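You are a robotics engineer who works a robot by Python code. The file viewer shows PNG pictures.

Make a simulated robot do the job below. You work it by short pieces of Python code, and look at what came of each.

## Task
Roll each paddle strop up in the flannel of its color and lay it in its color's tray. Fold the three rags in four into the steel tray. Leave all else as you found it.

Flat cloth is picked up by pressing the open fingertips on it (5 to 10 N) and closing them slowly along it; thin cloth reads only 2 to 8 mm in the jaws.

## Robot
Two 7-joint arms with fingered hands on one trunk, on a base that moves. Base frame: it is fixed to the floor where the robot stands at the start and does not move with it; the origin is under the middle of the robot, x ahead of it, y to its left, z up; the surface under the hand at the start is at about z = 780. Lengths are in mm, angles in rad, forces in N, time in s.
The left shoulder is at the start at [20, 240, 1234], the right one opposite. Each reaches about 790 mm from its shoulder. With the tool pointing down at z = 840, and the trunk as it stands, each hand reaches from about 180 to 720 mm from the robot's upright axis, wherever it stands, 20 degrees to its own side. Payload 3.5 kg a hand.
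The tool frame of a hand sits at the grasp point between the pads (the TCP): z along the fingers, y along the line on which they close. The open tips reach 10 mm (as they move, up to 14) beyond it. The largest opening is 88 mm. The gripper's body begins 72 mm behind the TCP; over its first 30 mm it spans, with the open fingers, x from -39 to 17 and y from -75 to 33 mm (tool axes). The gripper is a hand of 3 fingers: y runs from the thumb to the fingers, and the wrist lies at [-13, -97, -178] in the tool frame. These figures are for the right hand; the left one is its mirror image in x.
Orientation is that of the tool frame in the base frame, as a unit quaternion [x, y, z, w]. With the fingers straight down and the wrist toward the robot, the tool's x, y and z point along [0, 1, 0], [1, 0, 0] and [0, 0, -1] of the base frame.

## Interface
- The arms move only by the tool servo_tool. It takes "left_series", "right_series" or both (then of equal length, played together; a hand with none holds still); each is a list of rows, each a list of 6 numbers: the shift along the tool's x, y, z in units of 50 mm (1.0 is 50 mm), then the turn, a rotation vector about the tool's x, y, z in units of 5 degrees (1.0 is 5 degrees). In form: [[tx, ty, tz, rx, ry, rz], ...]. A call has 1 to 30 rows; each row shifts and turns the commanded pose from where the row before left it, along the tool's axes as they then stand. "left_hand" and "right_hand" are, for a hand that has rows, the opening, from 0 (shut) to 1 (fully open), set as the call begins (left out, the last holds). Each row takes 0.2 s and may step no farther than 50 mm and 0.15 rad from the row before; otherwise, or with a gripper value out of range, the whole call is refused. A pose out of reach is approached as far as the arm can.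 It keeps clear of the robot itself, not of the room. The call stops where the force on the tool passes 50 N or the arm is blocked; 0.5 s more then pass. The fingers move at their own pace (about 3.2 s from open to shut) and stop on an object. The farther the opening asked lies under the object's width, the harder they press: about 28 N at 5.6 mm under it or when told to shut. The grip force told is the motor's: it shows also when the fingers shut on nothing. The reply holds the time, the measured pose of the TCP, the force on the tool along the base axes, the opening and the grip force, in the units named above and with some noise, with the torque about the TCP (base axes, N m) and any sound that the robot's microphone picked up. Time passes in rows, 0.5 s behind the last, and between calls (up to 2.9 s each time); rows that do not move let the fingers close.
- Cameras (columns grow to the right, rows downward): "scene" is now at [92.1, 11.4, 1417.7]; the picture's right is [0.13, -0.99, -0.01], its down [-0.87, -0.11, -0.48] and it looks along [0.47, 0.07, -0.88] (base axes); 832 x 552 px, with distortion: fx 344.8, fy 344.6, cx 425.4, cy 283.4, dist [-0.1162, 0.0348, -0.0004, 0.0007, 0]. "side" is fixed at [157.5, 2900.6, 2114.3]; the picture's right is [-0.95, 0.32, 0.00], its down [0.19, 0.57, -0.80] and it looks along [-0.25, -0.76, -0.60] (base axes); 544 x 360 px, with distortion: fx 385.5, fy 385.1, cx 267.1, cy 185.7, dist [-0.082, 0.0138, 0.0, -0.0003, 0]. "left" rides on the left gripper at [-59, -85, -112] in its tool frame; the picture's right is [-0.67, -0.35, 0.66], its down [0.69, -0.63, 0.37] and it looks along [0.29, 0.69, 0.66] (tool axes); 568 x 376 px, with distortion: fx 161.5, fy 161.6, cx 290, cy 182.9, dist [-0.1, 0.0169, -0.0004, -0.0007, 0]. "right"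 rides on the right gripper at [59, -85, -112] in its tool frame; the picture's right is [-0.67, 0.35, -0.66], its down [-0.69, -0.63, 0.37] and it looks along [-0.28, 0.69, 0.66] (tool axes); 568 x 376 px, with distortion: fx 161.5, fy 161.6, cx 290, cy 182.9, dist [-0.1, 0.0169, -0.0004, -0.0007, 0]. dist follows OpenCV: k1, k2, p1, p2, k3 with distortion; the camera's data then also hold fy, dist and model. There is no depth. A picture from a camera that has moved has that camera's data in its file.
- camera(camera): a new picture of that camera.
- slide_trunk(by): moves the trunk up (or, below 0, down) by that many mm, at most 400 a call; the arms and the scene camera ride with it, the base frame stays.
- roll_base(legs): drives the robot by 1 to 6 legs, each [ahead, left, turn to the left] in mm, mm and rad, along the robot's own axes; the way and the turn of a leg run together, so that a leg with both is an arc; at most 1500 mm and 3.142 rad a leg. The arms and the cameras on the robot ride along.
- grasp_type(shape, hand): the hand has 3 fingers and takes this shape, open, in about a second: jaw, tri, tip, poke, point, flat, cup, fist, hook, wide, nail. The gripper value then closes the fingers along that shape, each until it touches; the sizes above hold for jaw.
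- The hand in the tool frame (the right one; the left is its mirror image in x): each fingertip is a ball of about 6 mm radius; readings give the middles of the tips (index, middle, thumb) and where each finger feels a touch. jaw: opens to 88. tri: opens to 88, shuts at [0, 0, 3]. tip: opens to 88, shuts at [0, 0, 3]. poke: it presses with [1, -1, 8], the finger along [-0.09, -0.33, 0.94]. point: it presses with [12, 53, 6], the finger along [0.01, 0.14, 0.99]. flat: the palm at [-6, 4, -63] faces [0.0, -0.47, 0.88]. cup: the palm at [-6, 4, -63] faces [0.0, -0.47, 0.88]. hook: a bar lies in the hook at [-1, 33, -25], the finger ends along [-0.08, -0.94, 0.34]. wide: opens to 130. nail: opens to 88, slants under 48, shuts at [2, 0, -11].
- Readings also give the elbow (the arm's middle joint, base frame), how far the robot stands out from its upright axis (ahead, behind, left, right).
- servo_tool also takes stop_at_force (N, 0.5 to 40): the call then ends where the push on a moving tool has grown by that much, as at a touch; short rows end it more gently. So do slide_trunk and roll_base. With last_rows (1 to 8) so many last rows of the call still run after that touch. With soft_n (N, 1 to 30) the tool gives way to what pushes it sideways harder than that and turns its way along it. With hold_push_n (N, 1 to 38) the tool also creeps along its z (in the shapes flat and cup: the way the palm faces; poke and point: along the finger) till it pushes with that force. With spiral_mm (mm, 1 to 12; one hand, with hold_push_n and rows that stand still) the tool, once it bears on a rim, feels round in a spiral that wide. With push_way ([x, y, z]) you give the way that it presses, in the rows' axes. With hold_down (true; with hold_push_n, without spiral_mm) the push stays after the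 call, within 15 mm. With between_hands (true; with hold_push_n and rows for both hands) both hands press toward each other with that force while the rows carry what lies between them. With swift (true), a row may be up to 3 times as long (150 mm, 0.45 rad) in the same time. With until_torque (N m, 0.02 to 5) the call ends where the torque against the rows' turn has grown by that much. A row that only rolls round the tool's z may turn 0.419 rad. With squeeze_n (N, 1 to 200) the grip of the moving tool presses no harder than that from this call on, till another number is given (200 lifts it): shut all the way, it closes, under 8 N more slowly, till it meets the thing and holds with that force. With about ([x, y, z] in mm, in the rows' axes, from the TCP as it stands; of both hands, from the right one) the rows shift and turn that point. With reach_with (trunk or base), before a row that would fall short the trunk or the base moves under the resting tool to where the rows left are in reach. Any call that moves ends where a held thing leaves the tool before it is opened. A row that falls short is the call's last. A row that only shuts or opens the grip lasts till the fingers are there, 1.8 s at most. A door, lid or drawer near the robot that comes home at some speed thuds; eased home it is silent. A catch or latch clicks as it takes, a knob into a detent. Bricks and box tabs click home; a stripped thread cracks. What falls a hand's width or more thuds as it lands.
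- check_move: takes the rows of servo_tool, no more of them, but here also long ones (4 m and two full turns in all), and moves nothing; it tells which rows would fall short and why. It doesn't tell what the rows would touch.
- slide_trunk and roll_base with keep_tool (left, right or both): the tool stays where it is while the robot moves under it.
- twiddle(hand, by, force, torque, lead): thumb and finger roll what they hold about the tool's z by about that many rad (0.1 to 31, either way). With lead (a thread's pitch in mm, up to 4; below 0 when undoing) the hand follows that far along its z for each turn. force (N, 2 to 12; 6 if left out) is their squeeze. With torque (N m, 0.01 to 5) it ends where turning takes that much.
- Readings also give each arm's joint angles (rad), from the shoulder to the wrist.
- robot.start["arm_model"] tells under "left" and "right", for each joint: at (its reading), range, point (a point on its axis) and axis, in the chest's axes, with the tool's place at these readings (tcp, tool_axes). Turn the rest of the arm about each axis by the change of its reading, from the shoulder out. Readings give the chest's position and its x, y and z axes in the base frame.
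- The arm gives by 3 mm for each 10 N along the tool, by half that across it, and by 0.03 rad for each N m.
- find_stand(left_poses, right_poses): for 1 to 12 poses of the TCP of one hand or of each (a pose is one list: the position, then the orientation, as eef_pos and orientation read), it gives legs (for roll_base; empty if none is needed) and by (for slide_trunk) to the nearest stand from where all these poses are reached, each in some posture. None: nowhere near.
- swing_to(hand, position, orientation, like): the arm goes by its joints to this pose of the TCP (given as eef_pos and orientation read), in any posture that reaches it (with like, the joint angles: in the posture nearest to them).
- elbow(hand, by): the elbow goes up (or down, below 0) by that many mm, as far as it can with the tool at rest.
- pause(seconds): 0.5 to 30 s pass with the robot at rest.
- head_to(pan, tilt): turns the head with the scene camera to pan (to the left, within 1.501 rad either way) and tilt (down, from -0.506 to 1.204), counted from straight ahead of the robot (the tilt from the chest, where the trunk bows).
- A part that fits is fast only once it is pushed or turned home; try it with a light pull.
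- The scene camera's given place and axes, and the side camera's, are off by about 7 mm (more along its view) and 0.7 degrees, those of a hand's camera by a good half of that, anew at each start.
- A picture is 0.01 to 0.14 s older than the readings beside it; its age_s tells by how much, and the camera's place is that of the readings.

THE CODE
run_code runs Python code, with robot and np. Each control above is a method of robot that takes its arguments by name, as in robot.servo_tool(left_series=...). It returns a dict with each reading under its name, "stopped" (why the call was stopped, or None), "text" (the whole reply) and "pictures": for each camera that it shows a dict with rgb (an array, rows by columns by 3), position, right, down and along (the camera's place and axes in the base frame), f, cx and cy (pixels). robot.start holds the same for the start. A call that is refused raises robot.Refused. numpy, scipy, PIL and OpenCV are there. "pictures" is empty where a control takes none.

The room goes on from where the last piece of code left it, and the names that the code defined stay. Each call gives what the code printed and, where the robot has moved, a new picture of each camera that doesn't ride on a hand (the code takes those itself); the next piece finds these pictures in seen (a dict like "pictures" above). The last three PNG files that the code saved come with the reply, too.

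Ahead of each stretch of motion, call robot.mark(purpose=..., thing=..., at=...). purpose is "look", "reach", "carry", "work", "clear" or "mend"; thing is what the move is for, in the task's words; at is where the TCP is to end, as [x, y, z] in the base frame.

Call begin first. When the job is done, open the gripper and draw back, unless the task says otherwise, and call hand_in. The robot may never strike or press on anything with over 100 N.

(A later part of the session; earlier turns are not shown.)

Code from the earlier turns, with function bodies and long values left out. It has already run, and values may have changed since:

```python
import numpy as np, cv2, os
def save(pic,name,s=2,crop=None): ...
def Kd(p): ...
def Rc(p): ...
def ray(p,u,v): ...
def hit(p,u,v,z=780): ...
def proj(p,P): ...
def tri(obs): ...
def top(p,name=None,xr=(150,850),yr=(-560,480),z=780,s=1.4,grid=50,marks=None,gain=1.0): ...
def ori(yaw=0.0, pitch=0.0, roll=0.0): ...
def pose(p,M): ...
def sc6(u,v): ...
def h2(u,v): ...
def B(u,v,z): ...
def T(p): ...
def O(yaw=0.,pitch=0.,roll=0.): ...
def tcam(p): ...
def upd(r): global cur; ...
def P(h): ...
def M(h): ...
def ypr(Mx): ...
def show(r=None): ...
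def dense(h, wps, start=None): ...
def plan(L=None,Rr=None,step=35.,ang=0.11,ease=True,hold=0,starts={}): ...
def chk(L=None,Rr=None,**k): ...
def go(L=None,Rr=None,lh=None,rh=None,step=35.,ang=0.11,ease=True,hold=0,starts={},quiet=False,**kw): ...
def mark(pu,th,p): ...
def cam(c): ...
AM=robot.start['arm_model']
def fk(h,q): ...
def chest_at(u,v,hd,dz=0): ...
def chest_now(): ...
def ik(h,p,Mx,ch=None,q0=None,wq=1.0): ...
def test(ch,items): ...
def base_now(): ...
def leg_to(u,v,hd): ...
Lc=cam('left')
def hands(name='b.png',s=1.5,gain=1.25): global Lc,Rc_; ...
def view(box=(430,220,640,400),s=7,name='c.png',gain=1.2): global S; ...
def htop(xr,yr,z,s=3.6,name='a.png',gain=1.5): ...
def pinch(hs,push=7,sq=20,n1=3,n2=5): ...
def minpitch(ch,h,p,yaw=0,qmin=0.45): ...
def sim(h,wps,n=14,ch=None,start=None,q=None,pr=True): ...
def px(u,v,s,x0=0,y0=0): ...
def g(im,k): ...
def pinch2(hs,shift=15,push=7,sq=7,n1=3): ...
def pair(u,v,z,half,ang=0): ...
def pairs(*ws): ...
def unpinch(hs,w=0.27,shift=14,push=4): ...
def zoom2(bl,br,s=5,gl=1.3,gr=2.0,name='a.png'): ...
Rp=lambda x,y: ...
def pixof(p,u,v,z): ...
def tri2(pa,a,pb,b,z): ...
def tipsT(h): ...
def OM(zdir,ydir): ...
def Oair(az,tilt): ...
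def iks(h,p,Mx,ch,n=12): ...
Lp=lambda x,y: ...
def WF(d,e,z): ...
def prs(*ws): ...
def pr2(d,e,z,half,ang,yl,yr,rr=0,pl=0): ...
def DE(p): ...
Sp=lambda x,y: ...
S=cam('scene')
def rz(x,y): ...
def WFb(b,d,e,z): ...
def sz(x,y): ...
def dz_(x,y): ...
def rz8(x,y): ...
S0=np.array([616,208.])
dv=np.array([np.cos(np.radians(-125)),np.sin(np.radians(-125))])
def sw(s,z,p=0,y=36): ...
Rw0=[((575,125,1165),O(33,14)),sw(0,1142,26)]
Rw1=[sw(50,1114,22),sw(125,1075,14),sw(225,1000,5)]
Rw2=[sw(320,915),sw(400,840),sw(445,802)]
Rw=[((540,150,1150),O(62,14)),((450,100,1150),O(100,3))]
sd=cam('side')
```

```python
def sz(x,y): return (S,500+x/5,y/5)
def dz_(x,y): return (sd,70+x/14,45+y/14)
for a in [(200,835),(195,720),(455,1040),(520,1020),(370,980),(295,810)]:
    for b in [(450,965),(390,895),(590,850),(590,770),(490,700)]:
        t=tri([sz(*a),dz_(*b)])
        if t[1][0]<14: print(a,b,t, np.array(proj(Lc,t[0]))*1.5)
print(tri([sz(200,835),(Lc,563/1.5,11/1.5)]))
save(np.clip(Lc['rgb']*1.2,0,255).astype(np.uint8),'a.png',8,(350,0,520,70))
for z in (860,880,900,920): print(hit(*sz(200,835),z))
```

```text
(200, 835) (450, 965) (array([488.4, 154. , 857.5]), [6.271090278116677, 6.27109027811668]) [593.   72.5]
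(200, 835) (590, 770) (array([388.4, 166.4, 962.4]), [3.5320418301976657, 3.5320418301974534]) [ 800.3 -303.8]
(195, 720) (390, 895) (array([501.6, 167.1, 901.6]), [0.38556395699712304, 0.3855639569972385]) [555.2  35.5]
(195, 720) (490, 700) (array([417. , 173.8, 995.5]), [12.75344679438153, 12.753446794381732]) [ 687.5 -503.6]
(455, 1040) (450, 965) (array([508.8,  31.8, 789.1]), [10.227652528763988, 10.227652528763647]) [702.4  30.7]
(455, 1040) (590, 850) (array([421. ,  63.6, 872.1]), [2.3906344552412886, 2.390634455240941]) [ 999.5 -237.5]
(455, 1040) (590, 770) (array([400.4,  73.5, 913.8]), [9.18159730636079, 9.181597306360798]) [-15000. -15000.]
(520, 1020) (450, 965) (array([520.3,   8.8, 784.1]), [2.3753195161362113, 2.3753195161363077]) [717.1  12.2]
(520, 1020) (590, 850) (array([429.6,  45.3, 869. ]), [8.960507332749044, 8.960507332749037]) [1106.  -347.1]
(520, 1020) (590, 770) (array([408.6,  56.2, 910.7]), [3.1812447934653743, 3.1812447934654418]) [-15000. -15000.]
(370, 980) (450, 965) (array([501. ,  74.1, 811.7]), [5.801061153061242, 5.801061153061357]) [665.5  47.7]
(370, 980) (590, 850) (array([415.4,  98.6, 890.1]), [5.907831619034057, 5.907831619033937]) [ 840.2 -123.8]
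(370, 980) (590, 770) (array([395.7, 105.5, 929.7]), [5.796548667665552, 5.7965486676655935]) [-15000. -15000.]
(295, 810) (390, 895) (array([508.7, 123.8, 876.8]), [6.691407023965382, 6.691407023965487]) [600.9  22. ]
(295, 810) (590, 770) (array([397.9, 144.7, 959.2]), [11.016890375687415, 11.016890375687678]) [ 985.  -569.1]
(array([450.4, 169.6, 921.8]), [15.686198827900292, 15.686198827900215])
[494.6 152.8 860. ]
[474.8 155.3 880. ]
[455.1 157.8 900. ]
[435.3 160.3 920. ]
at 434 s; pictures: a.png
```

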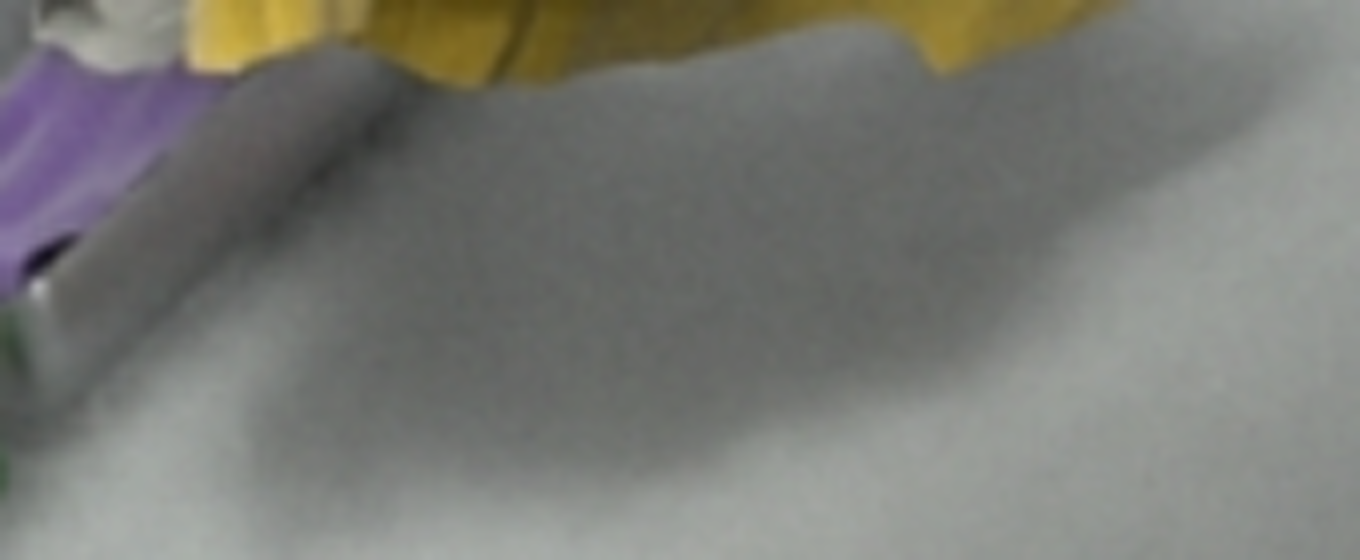

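```python
Lw=[((395,280,930),Oair(-55,45))]
_=sim('left',Lw+[((410,200,935),Oair(-35,38)),((465,157,905),Oair(-30,35))],n=6)
mark('reach','yellow rag: its side corner',(460,158,900))
r=go(Lw,None,lh=0.36,step=20)
view((500,0,800,260),5,'c.png',gain=1.1)
hands('b.png',gain=1.1)
LA=Lc
```

```text
[347. 361. 900.] 0.0 [ 148.  629. 1064.] [ 248.  360. 1077.] [1.16, 0.9, -1.09, 2.2, 1.25, -1.89, 2.03]
[376. 320. 919.] 0.0 [ 143.  620. 1032.] [ 249.  357. 1073.] [1.06, 0.83, -0.98, 2.19, 1.04, -1.74, 2.29]
[395. 280. 930.] 0.0 [131. 593. 979.] [ 238.  335. 1047.] [0.91, 0.68, -0.92, 2.18, 0.72, -1.66, 2.61]
[402. 237. 934.] 0.0 [147. 525. 945.] [ 233.  268. 1041.] [0.9, 0.43, -0.94, 2.09, 0.61, -1.95, 2.82]
[410. 200. 935.] 0.0 [144. 453. 920.] [ 233.  206. 1034.] [0.87, 0.18, -0.94, 1.94, 0.44, -2.12, 2.95]
[431. 175. 926.] 0.0 [147. 421. 920.] [ 252.  174. 1021.] [0.89, 0.07, -0.94, 1.77, 0.32, -2.04, 2.95]
[465. 157. 905.] 0.0 [152. 395. 927.] [284. 150. 997.] [0.92, -0.01, -0.93, 1.54, 0.19, -1.87, 2.95]
L p [395.1 279.9 930.6] ypr [ 35.2  -0.1 -45. ] F [ 0.6 -1.9  3.4] w 31.7 gf 0.1 elb [131. 593. 981.] q [0.922, 0.681, -0.923, 2.18, 0.728, -1.677, 2.62]
R p [ 450.1   99.5 1150.8] ypr [99.9  3.   0.2] F [ 0.4 -1.6  0.6] w 0.0 gf 7.9 elb [ 308. -148. 1144.] q [1.417, 0.878, -0.398, 1.393, 2.639, -2.229, 0.141]
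t 436.3 base [-88.2 175.9] 9.9 trunk [-219.0, 236.0]
at 437 s; pictures: scene, side, c.png, b.png
```

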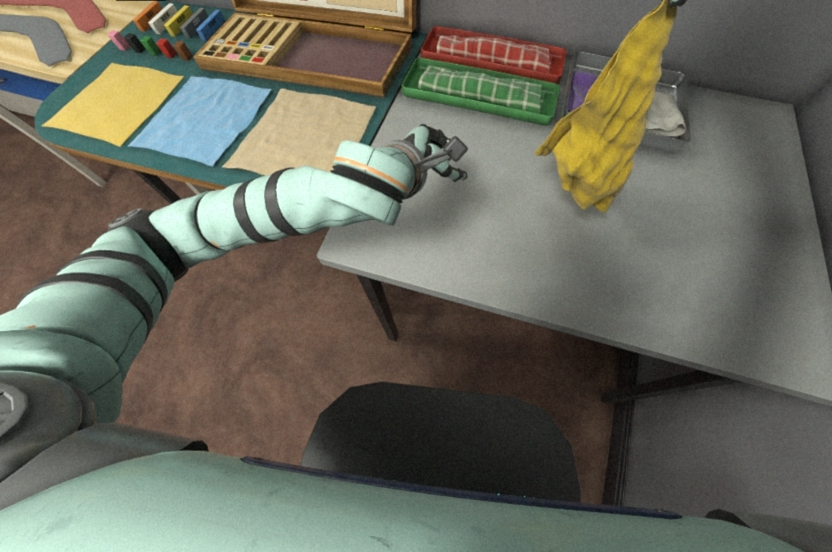

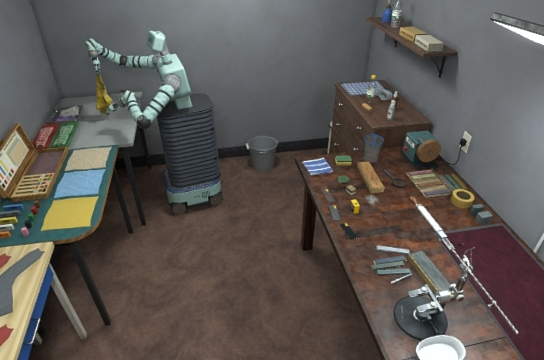

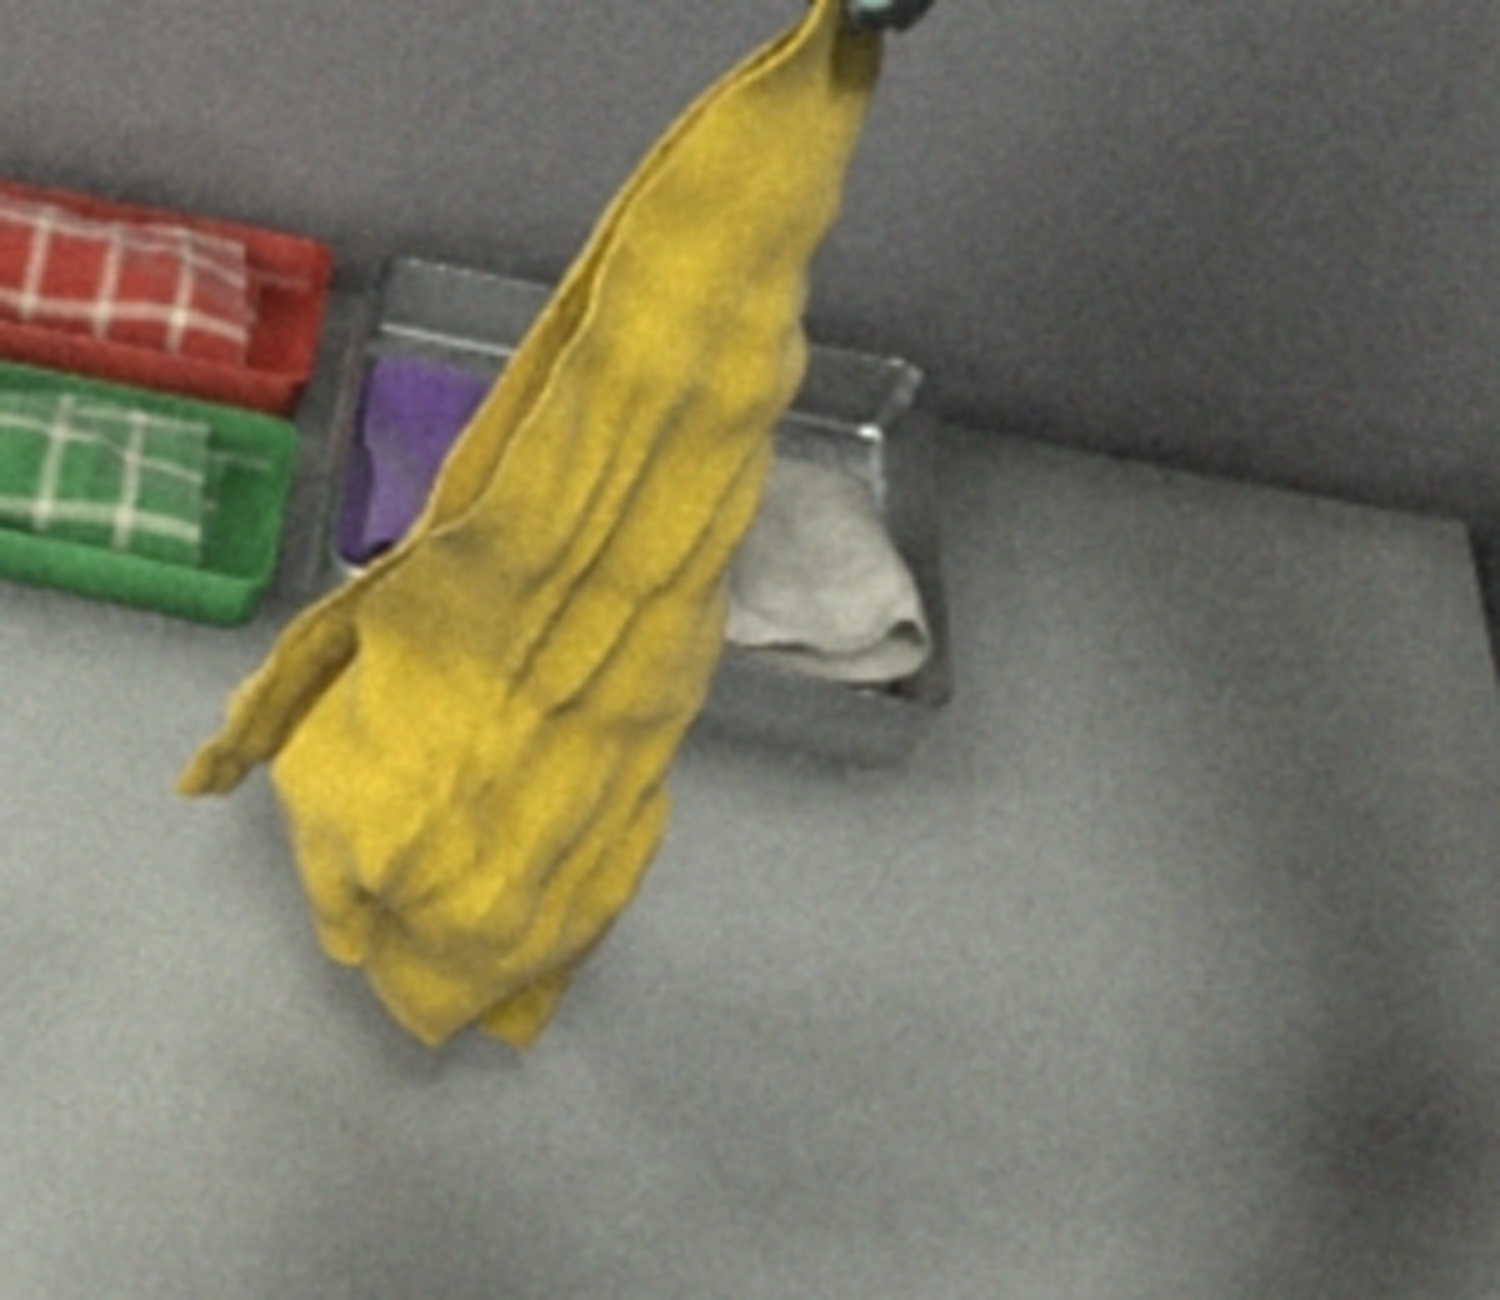

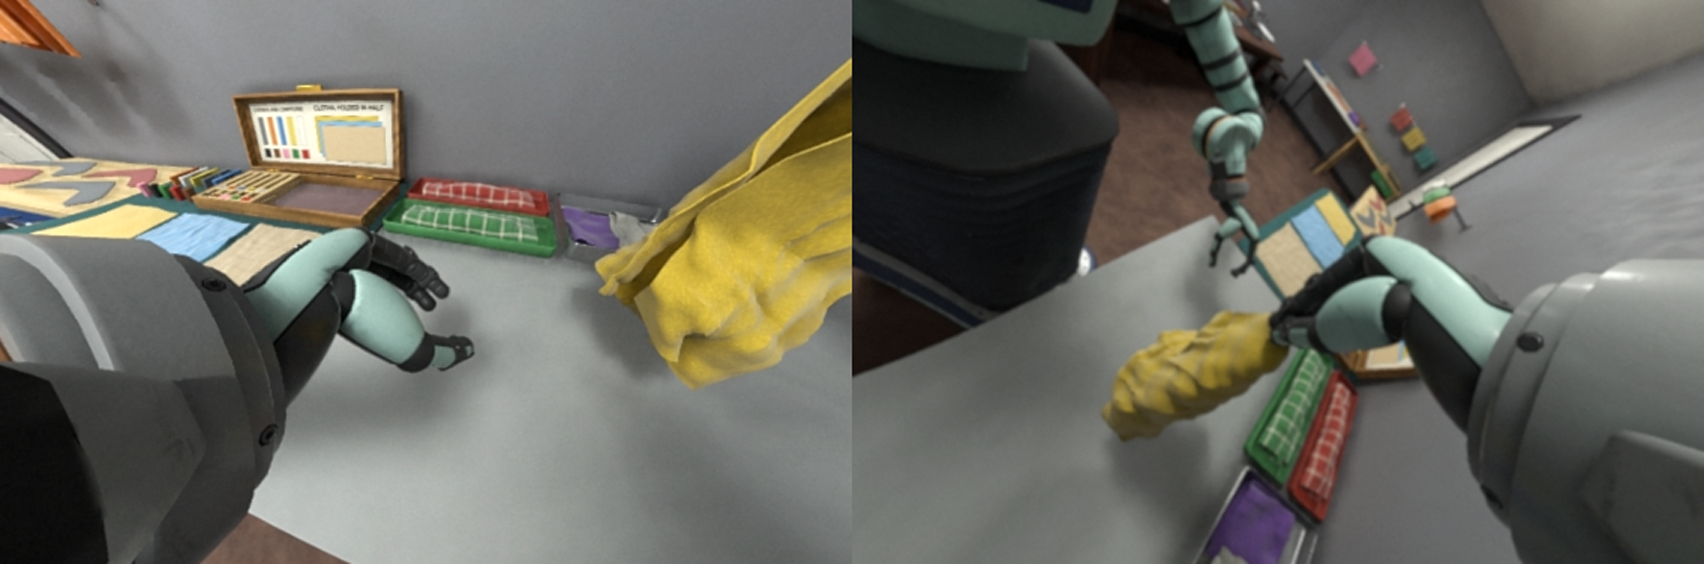

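```python
res=[]
for i in range(3):
    S=cam('scene');Lc=cam('left');res.append((S,Lc))
from PIL import Image
ims=[]
for S_,L_ in res:
    a=Image.fromarray(S_['rgb']).crop((525,80,615,215)).resize((540,810),Image.BICUBIC)
    ims.append(np.array(a))
Image.fromarray(np.hstack(ims)).save('c.png')
ims=[]
for S_,L_ in res:
    a=Image.fromarray(L_['rgb']).crop((385,100,493,262)).resize((540,810),Image.BICUBIC)
    ims.append(np.array(a))
Image.fromarray(np.hstack(ims)).save('a.png')
print(AM['left']['range'])
```

```text
[[-1.15192, 2.96706], [-0.40143, 2.56563], [-2.56563, 2.56563], [0.03491, 2.51327], [-2.86234, 2.86234], [-2.86234, 2.86234], [-3.00197, 3.00197]]
at 437 s; pictures: c.png, a.png
```

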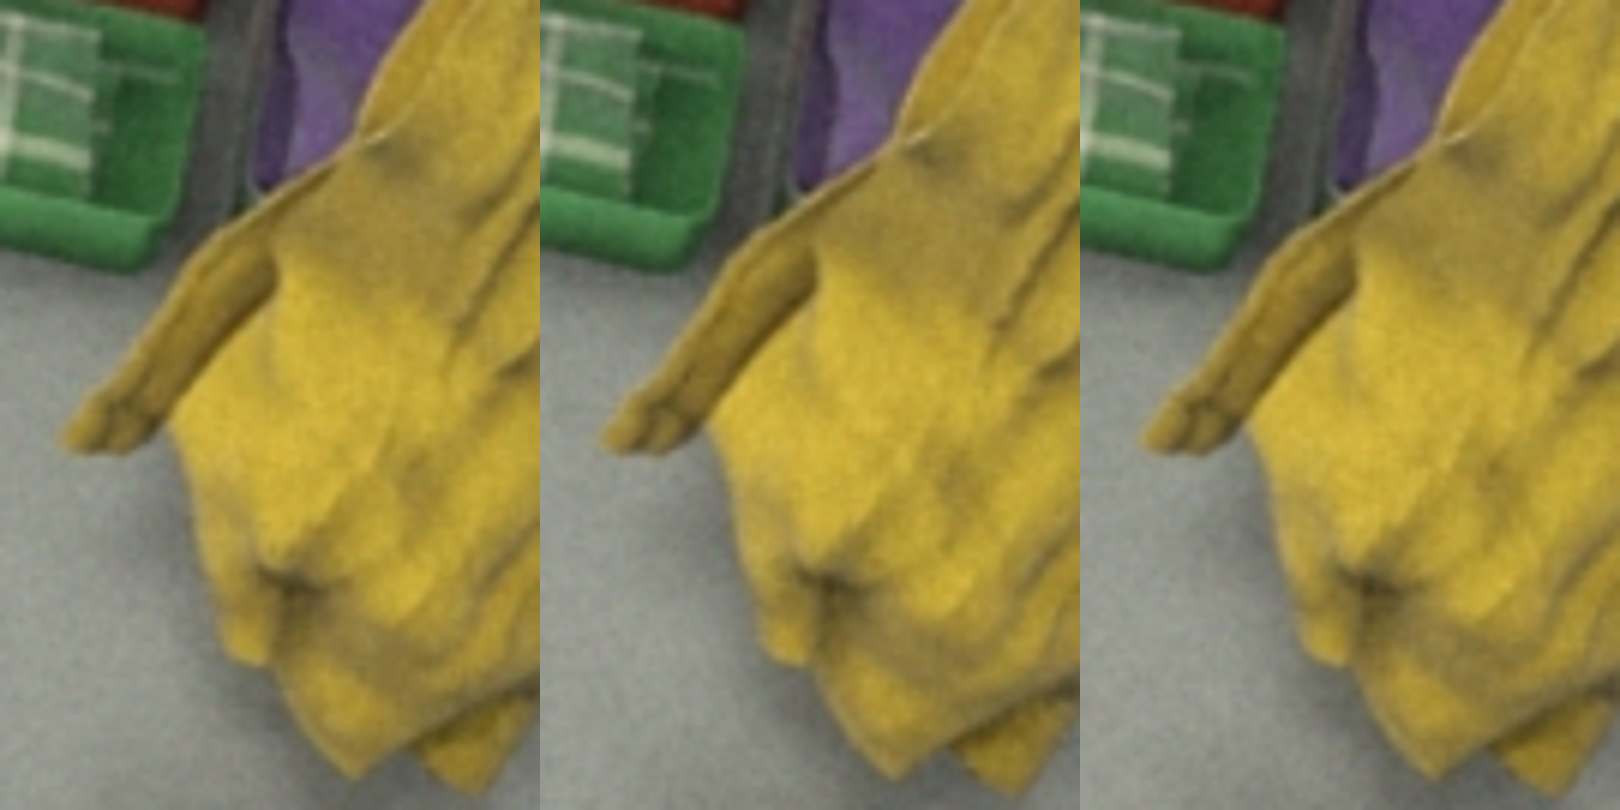

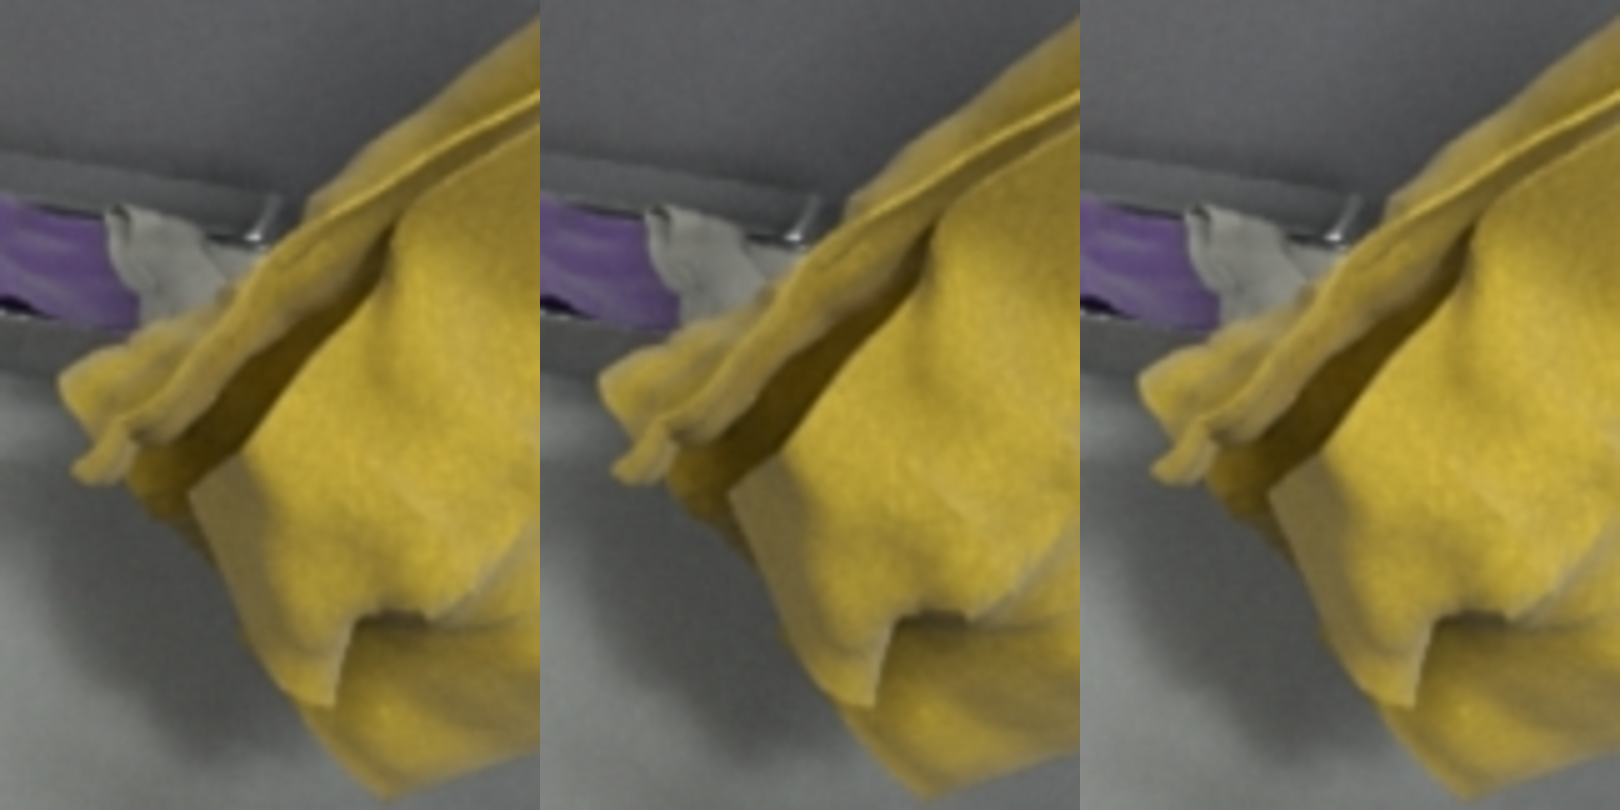

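```python
def sz(x,y): return (S,525+x/6,80+y/6)
def lz(x,y): return (Lc,385+x/5,100+y/5)
print('far corner',tri([sz(62,442),lz(74,470)]))
print('near corner',tri([sz(172,420),lz(190,495)]))
print('near2',tri([sz(250,665),lz(335,705)]),tri([sz(355,778),lz(388,797)]))
edge=np.array([(74,470),(110,428),(160,400),(205,340),(250,280),(300,235),(380,190),(460,135),(540,95)],float)
t=np.linspace(0,len(edge)-1,200);ee=np.c_[np.interp(t,range(len(edge)),edge[:,0]),np.interp(t,range(len(edge)),edge[:,1])]
for a in [(100,392),(135,350),(160,310),(185,270),(220,232),(280,190)]:
    b=min((tri([sz(*a),lz(*e)]) for e in ee),key=lambda t:t[1][0]); print(a,b)
sd=cam('side')
for b in [(450,965),(390,895)]:
    print(tri([lz(60,380),(sd,70+b[0]/14,45+b[1]/14)]))
save(sd['rgb'],'a.png',14,(70,45,140,125))
```

```text
far corner (array([450.3, 171.8, 928.5]), [0.22503646167783334, 0.22503646167778615])
near corner (array([452. , 147.3, 933.8]), [6.214097686675916, 6.214097686676133])
near2 (array([416. , 112.4, 905.7]), [0.3412342384660745, 0.34123423846594697]) (array([420.3,  71.9, 868.6]), [0.00552028925108219, 0.005520289251095442])
(100, 392) (array([448.5, 167.5, 948.7]), [0.03271754230214509, 0.03271754230206774])
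(135, 350) (array([451.1, 162.9, 960.9]), [0.0654402821631748, 0.06544028216306441])
(160, 310) (array([453.2, 160.5, 972.1]), [0.0632660988187805, 0.06326609881891444])
(185, 270) (array([453.1, 158.4, 984.5]), [0.004104425621336307, 0.004104425621411388])
(220, 232) (array([ 444.3,  155.4, 1003.2]), [0.005728583528117555, 0.00572858352808431])
(280, 190) (array([ 444.4,  146.9, 1016.4]), [0.006589390892538985, 0.006589390892644542])
(array([492.6, 164.6, 887.5]), [30.44160499089913, 30.441604990899172])
(array([507.4, 155.5, 903.6]), [7.660824148518288, 7.660824148518418])
at 437 s; pictures: a.png
```

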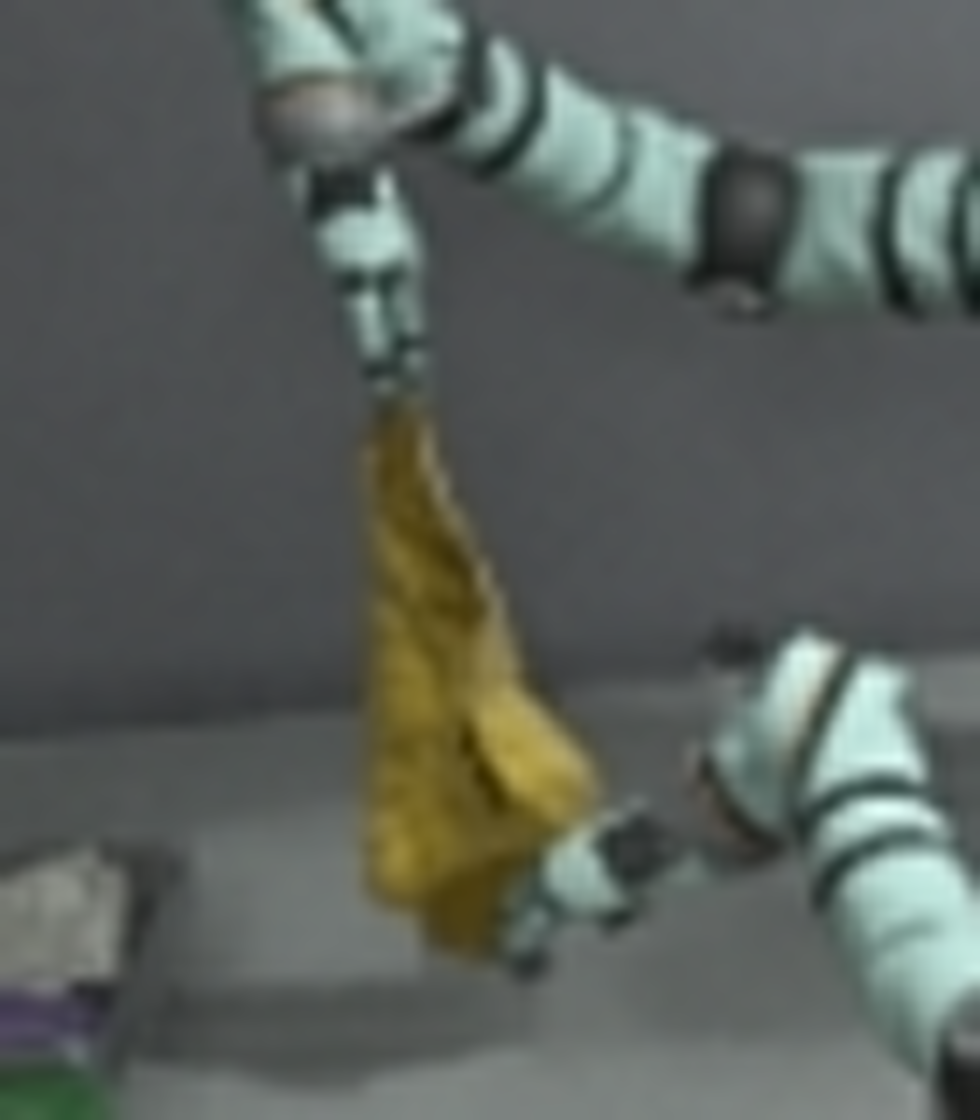

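```python
az,tl=-20,35
zt=np.array([np.cos(np.radians(az))*np.cos(np.radians(tl)),np.sin(np.radians(az))*np.cos(np.radians(tl)),-np.sin(np.radians(tl))])
G=np.array([465,167,942.])
Lw=[((405,220,965),Oair(-35,40)),(G-45*zt,Oair(az,tl))]
_=sim('left',Lw+[(G,Oair(az,tl))],n=6)
print(chk(Lw+[(G,Oair(az,tl))],None))
```

```text
[395. 280. 931.] 0.0 [132. 593. 981.] [ 238.  335. 1047.] [0.92, 0.69, -0.92, 2.18, 0.72, -1.67, 2.62]
[399. 247. 953.] 0.0 [152. 531. 954.] [ 231.  277. 1064.] [0.93, 0.45, -0.9, 2.14, 0.72, -2.03, 2.84]
[405. 220. 965.] 0.0 [152. 460. 927.] [ 231.  224. 1070.] [0.89, 0.2, -0.86, 2.03, 0.6, -2.27, 2.95]
[416. 196. 967.] 0.0 [141. 403. 915.] [ 239.  179. 1065.] [0.86, 0.0, -0.83, 1.88, 0.38, -2.29, 2.95]
[430. 180. 968.] 0.0 [130. 356. 914.] [ 253.  141. 1059.] [0.84, -0.16, -0.78, 1.71, 0.14, -2.24, 2.95]
[446. 171. 960.] 0.0 [136. 351. 921.] [ 270.  132. 1052.] [0.87, -0.17, -0.77, 1.62, 0.12, -2.16, 2.95]
[465. 167. 942.] 0.0 [141. 351. 926.] [ 288.  128. 1034.] [0.9, -0.17, -0.77, 1.51, 0.08, -2.06, 2.95]
every row is in reach
left fingertips at the last pose, as now bent (base frame): [[497.0, 121.0, 944.0], [491.0, 125.0, 932.0], [474.0, 83.0, 940.0]]
at 437 s; pictures: scene, side
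```

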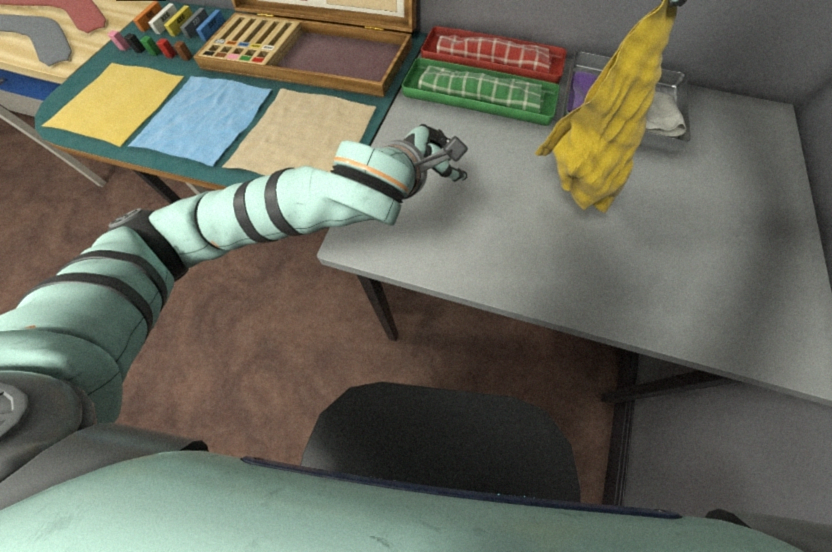

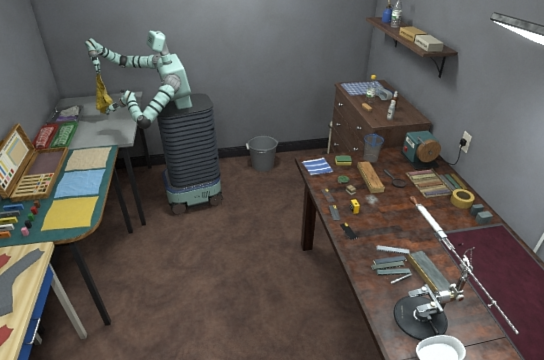

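```python
az,tl=-24,35
zt=np.array([np.cos(np.radians(az))*np.cos(np.radians(tl)),np.sin(np.radians(az))*np.cos(np.radians(tl)),-np.sin(np.radians(tl))])
Lw=[((405,225,962),Oair(-36,40)),(G-45*zt,Oair(az,tl))]
r=go(Lw,None,lh=0.25,step=14,ang=0.07)
view((470,60,650,230),8,'c.png',gain=1.1)
hands('b.png',gain=1.1)
save(np.clip(Lc['rgb']*1.1,0,255).astype(np.uint8),'a.png',7,(240,110,440,290))
print(tipsT('left'))
```

```text
L p [431.6 182.5 967.6] ypr [ 65.4   0.4 -55.1] F [ 0.1 -3.6  3. ] w 22.4 gf 0.1 elb [143. 386. 923.] q [0.894, -0.052, -0.836, 1.768, 0.295, -2.248, 3.004]
R p [ 450.1   98.6 1150.7] ypr [99.9  3.   0.2] F [ 0.4 -1.4  0.3] w 0.0 gf 7.4 elb [ 308. -148. 1144.] q [1.417, 0.878, -0.398, 1.393, 2.637, -2.229, 0.141]
t 439.8 base [-88.2 175.9] 9.9 trunk [-219.0, 236.0]
[array([444.2, 195.2, 969.6]), array([436.4, 199. , 957.7]), array([425.6, 165.6, 966.5])]
at 440 s; pictures: scene, side, c.png, b.png, a.png
```

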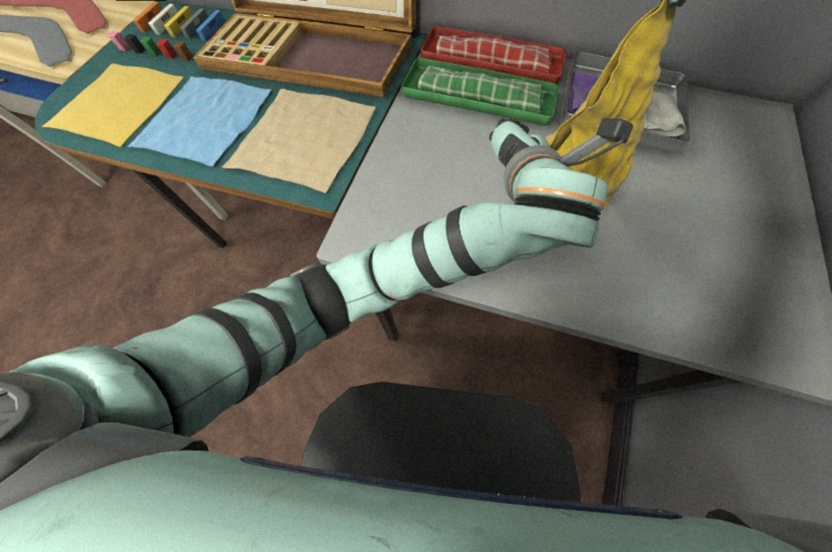

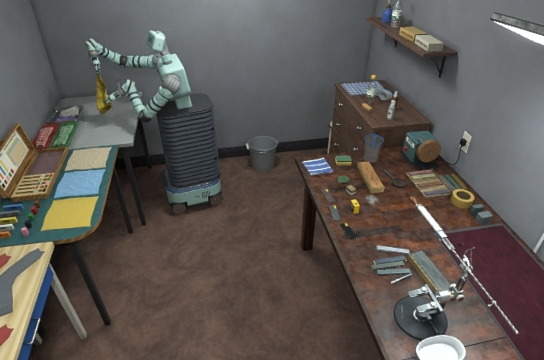

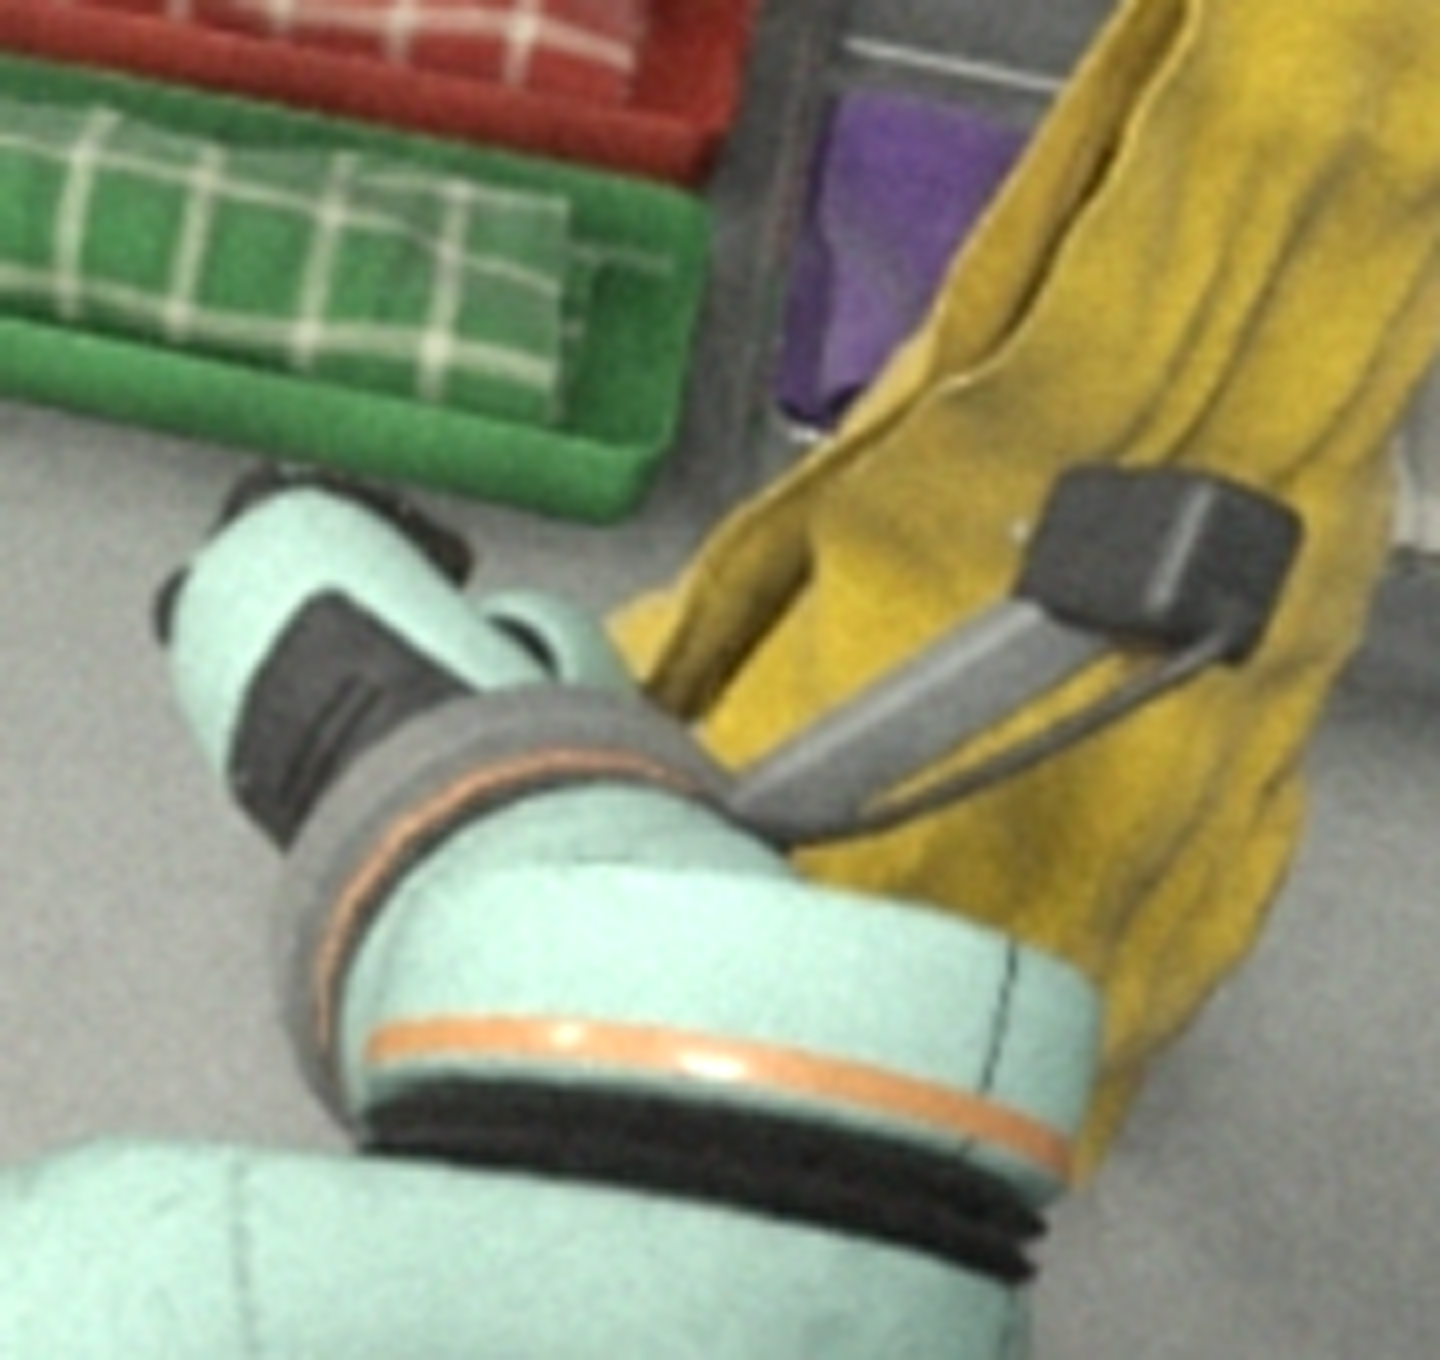

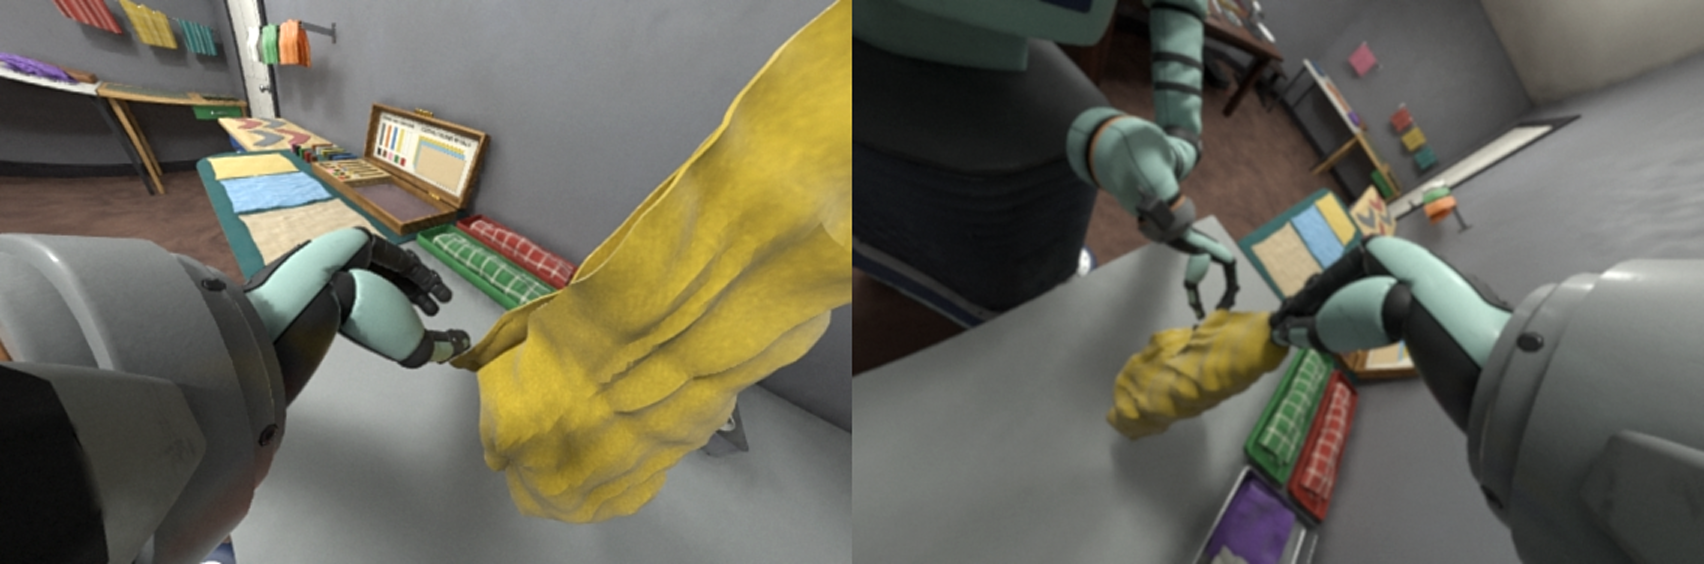

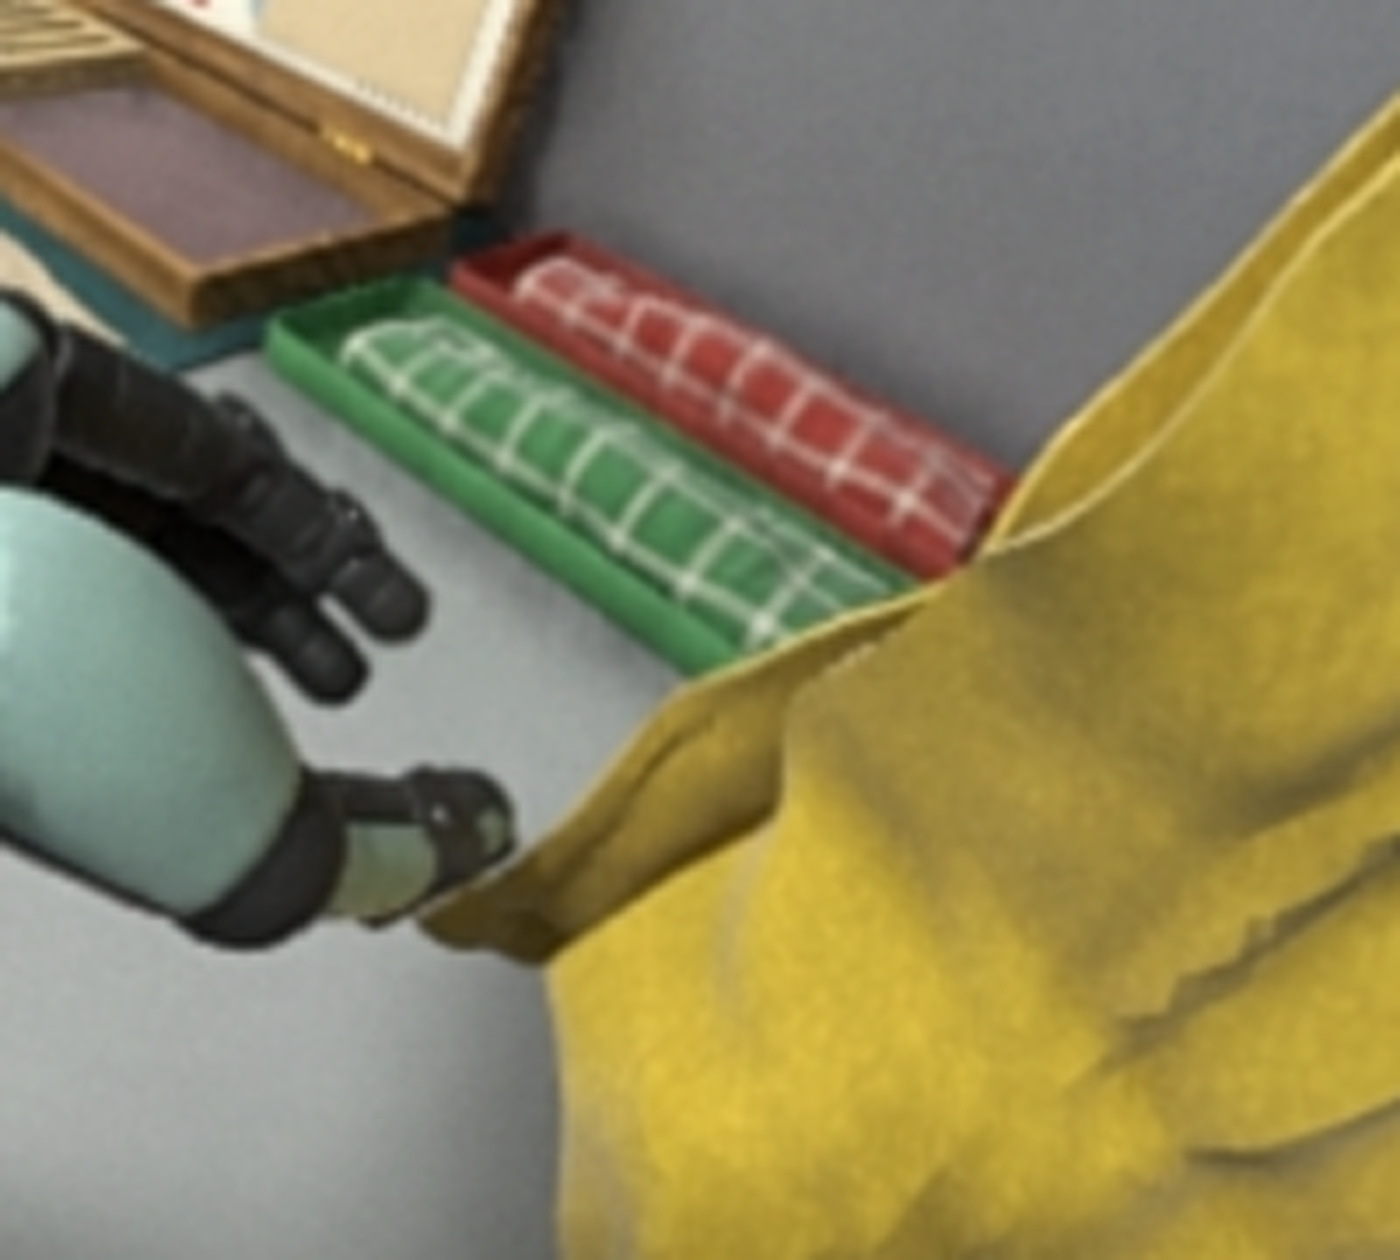

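```python
def onsph(pic,x,y,c,rad):
    a=hit(pic,x,y,1000.);b=hit(pic,x,y,850.)
    ts=np.linspace(0,1,600);pts=a+(b-a)*ts[:,None];d=np.linalg.norm(pts-c,axis=1)
    return pts[np.argmin(abs(d-rad))]
def lz(x,y): return (Lc,240+x/7,110+y/7)
c=P('right')
print('corner',onsph(*lz(415,918),c,233.8))
print('kink',onsph(*lz(682,688),c,np.linalg.norm(np.array([453.1,158.4,984.5])-c)))
print('near corner',onsph(*lz(548,965),c,222))
print(tri([lz(682,688),(S,470+735/8,60+510/8)]))
for nm,p in [('oldcorner',(450.3,171.8,928.5)),('oldkink',(453.1,158.4,984.5)),('G',G),('thumbG',G-17*np.array([0.41,0.91,0]))]:
    print(nm,(np.array(proj(Lc,np.array(p)))-[240,110])*7)
```

```text
corner [436.6 170.3 928.6]
kink [454.  155.  983.5]
near corner [442.4 150.4 934.9]
(array([441.6, 152. , 996.1]), [1.423674635097564, 1.423674635097779])
oldcorner [464.2 864.3]
oldkink [659.8 669.6]
G [564.  787.1]
thumbG [616.5 874.8]
at 440 s; pictures: none, as the robot has not moved
```

```python
G=np.array([464,164.5,942.])
mark('reach','yellow rag: its side corner',G)
r=go([(G-26*zt+[0,-2,0],Oair(az-1,tl)),(G,Oair(az-1,tl))],None,lh=0.31,step=7)
Lc=cam('left')
save(np.clip(Lc['rgb']*1.2,0,255).astype(np.uint8),'a.png',8,(230,140,400,290))
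print(tipsT('left'))
```

```text
L p [463.5 164.4 941.5] ypr [ 65.    0.5 -55. ] F [-0.5 -2.5  3.2] w 26.6 gf 0.0 elb [158. 381. 938.] q [0.969, -0.056, -0.873, 1.569, 0.26, -2.077, 3.026]
R p [ 450.    98.7 1150.7] ypr [99.9  3.   0.2] F [ 0.3 -1.5  0.2] w 0.0 gf 7.4 elb [ 308. -148. 1144.] q [1.417, 0.878, -0.398, 1.395, 2.637, -2.229, 0.141]
t 442.0 base [-88.2 175.9] 9.9 trunk [-219.0, 236.0]
[array([476.9, 179.9, 943.8]), array([470.1, 183.7, 931.7]), array([456.7, 146. , 940.6])]
at 442 s; pictures: scene, side, a.png
```

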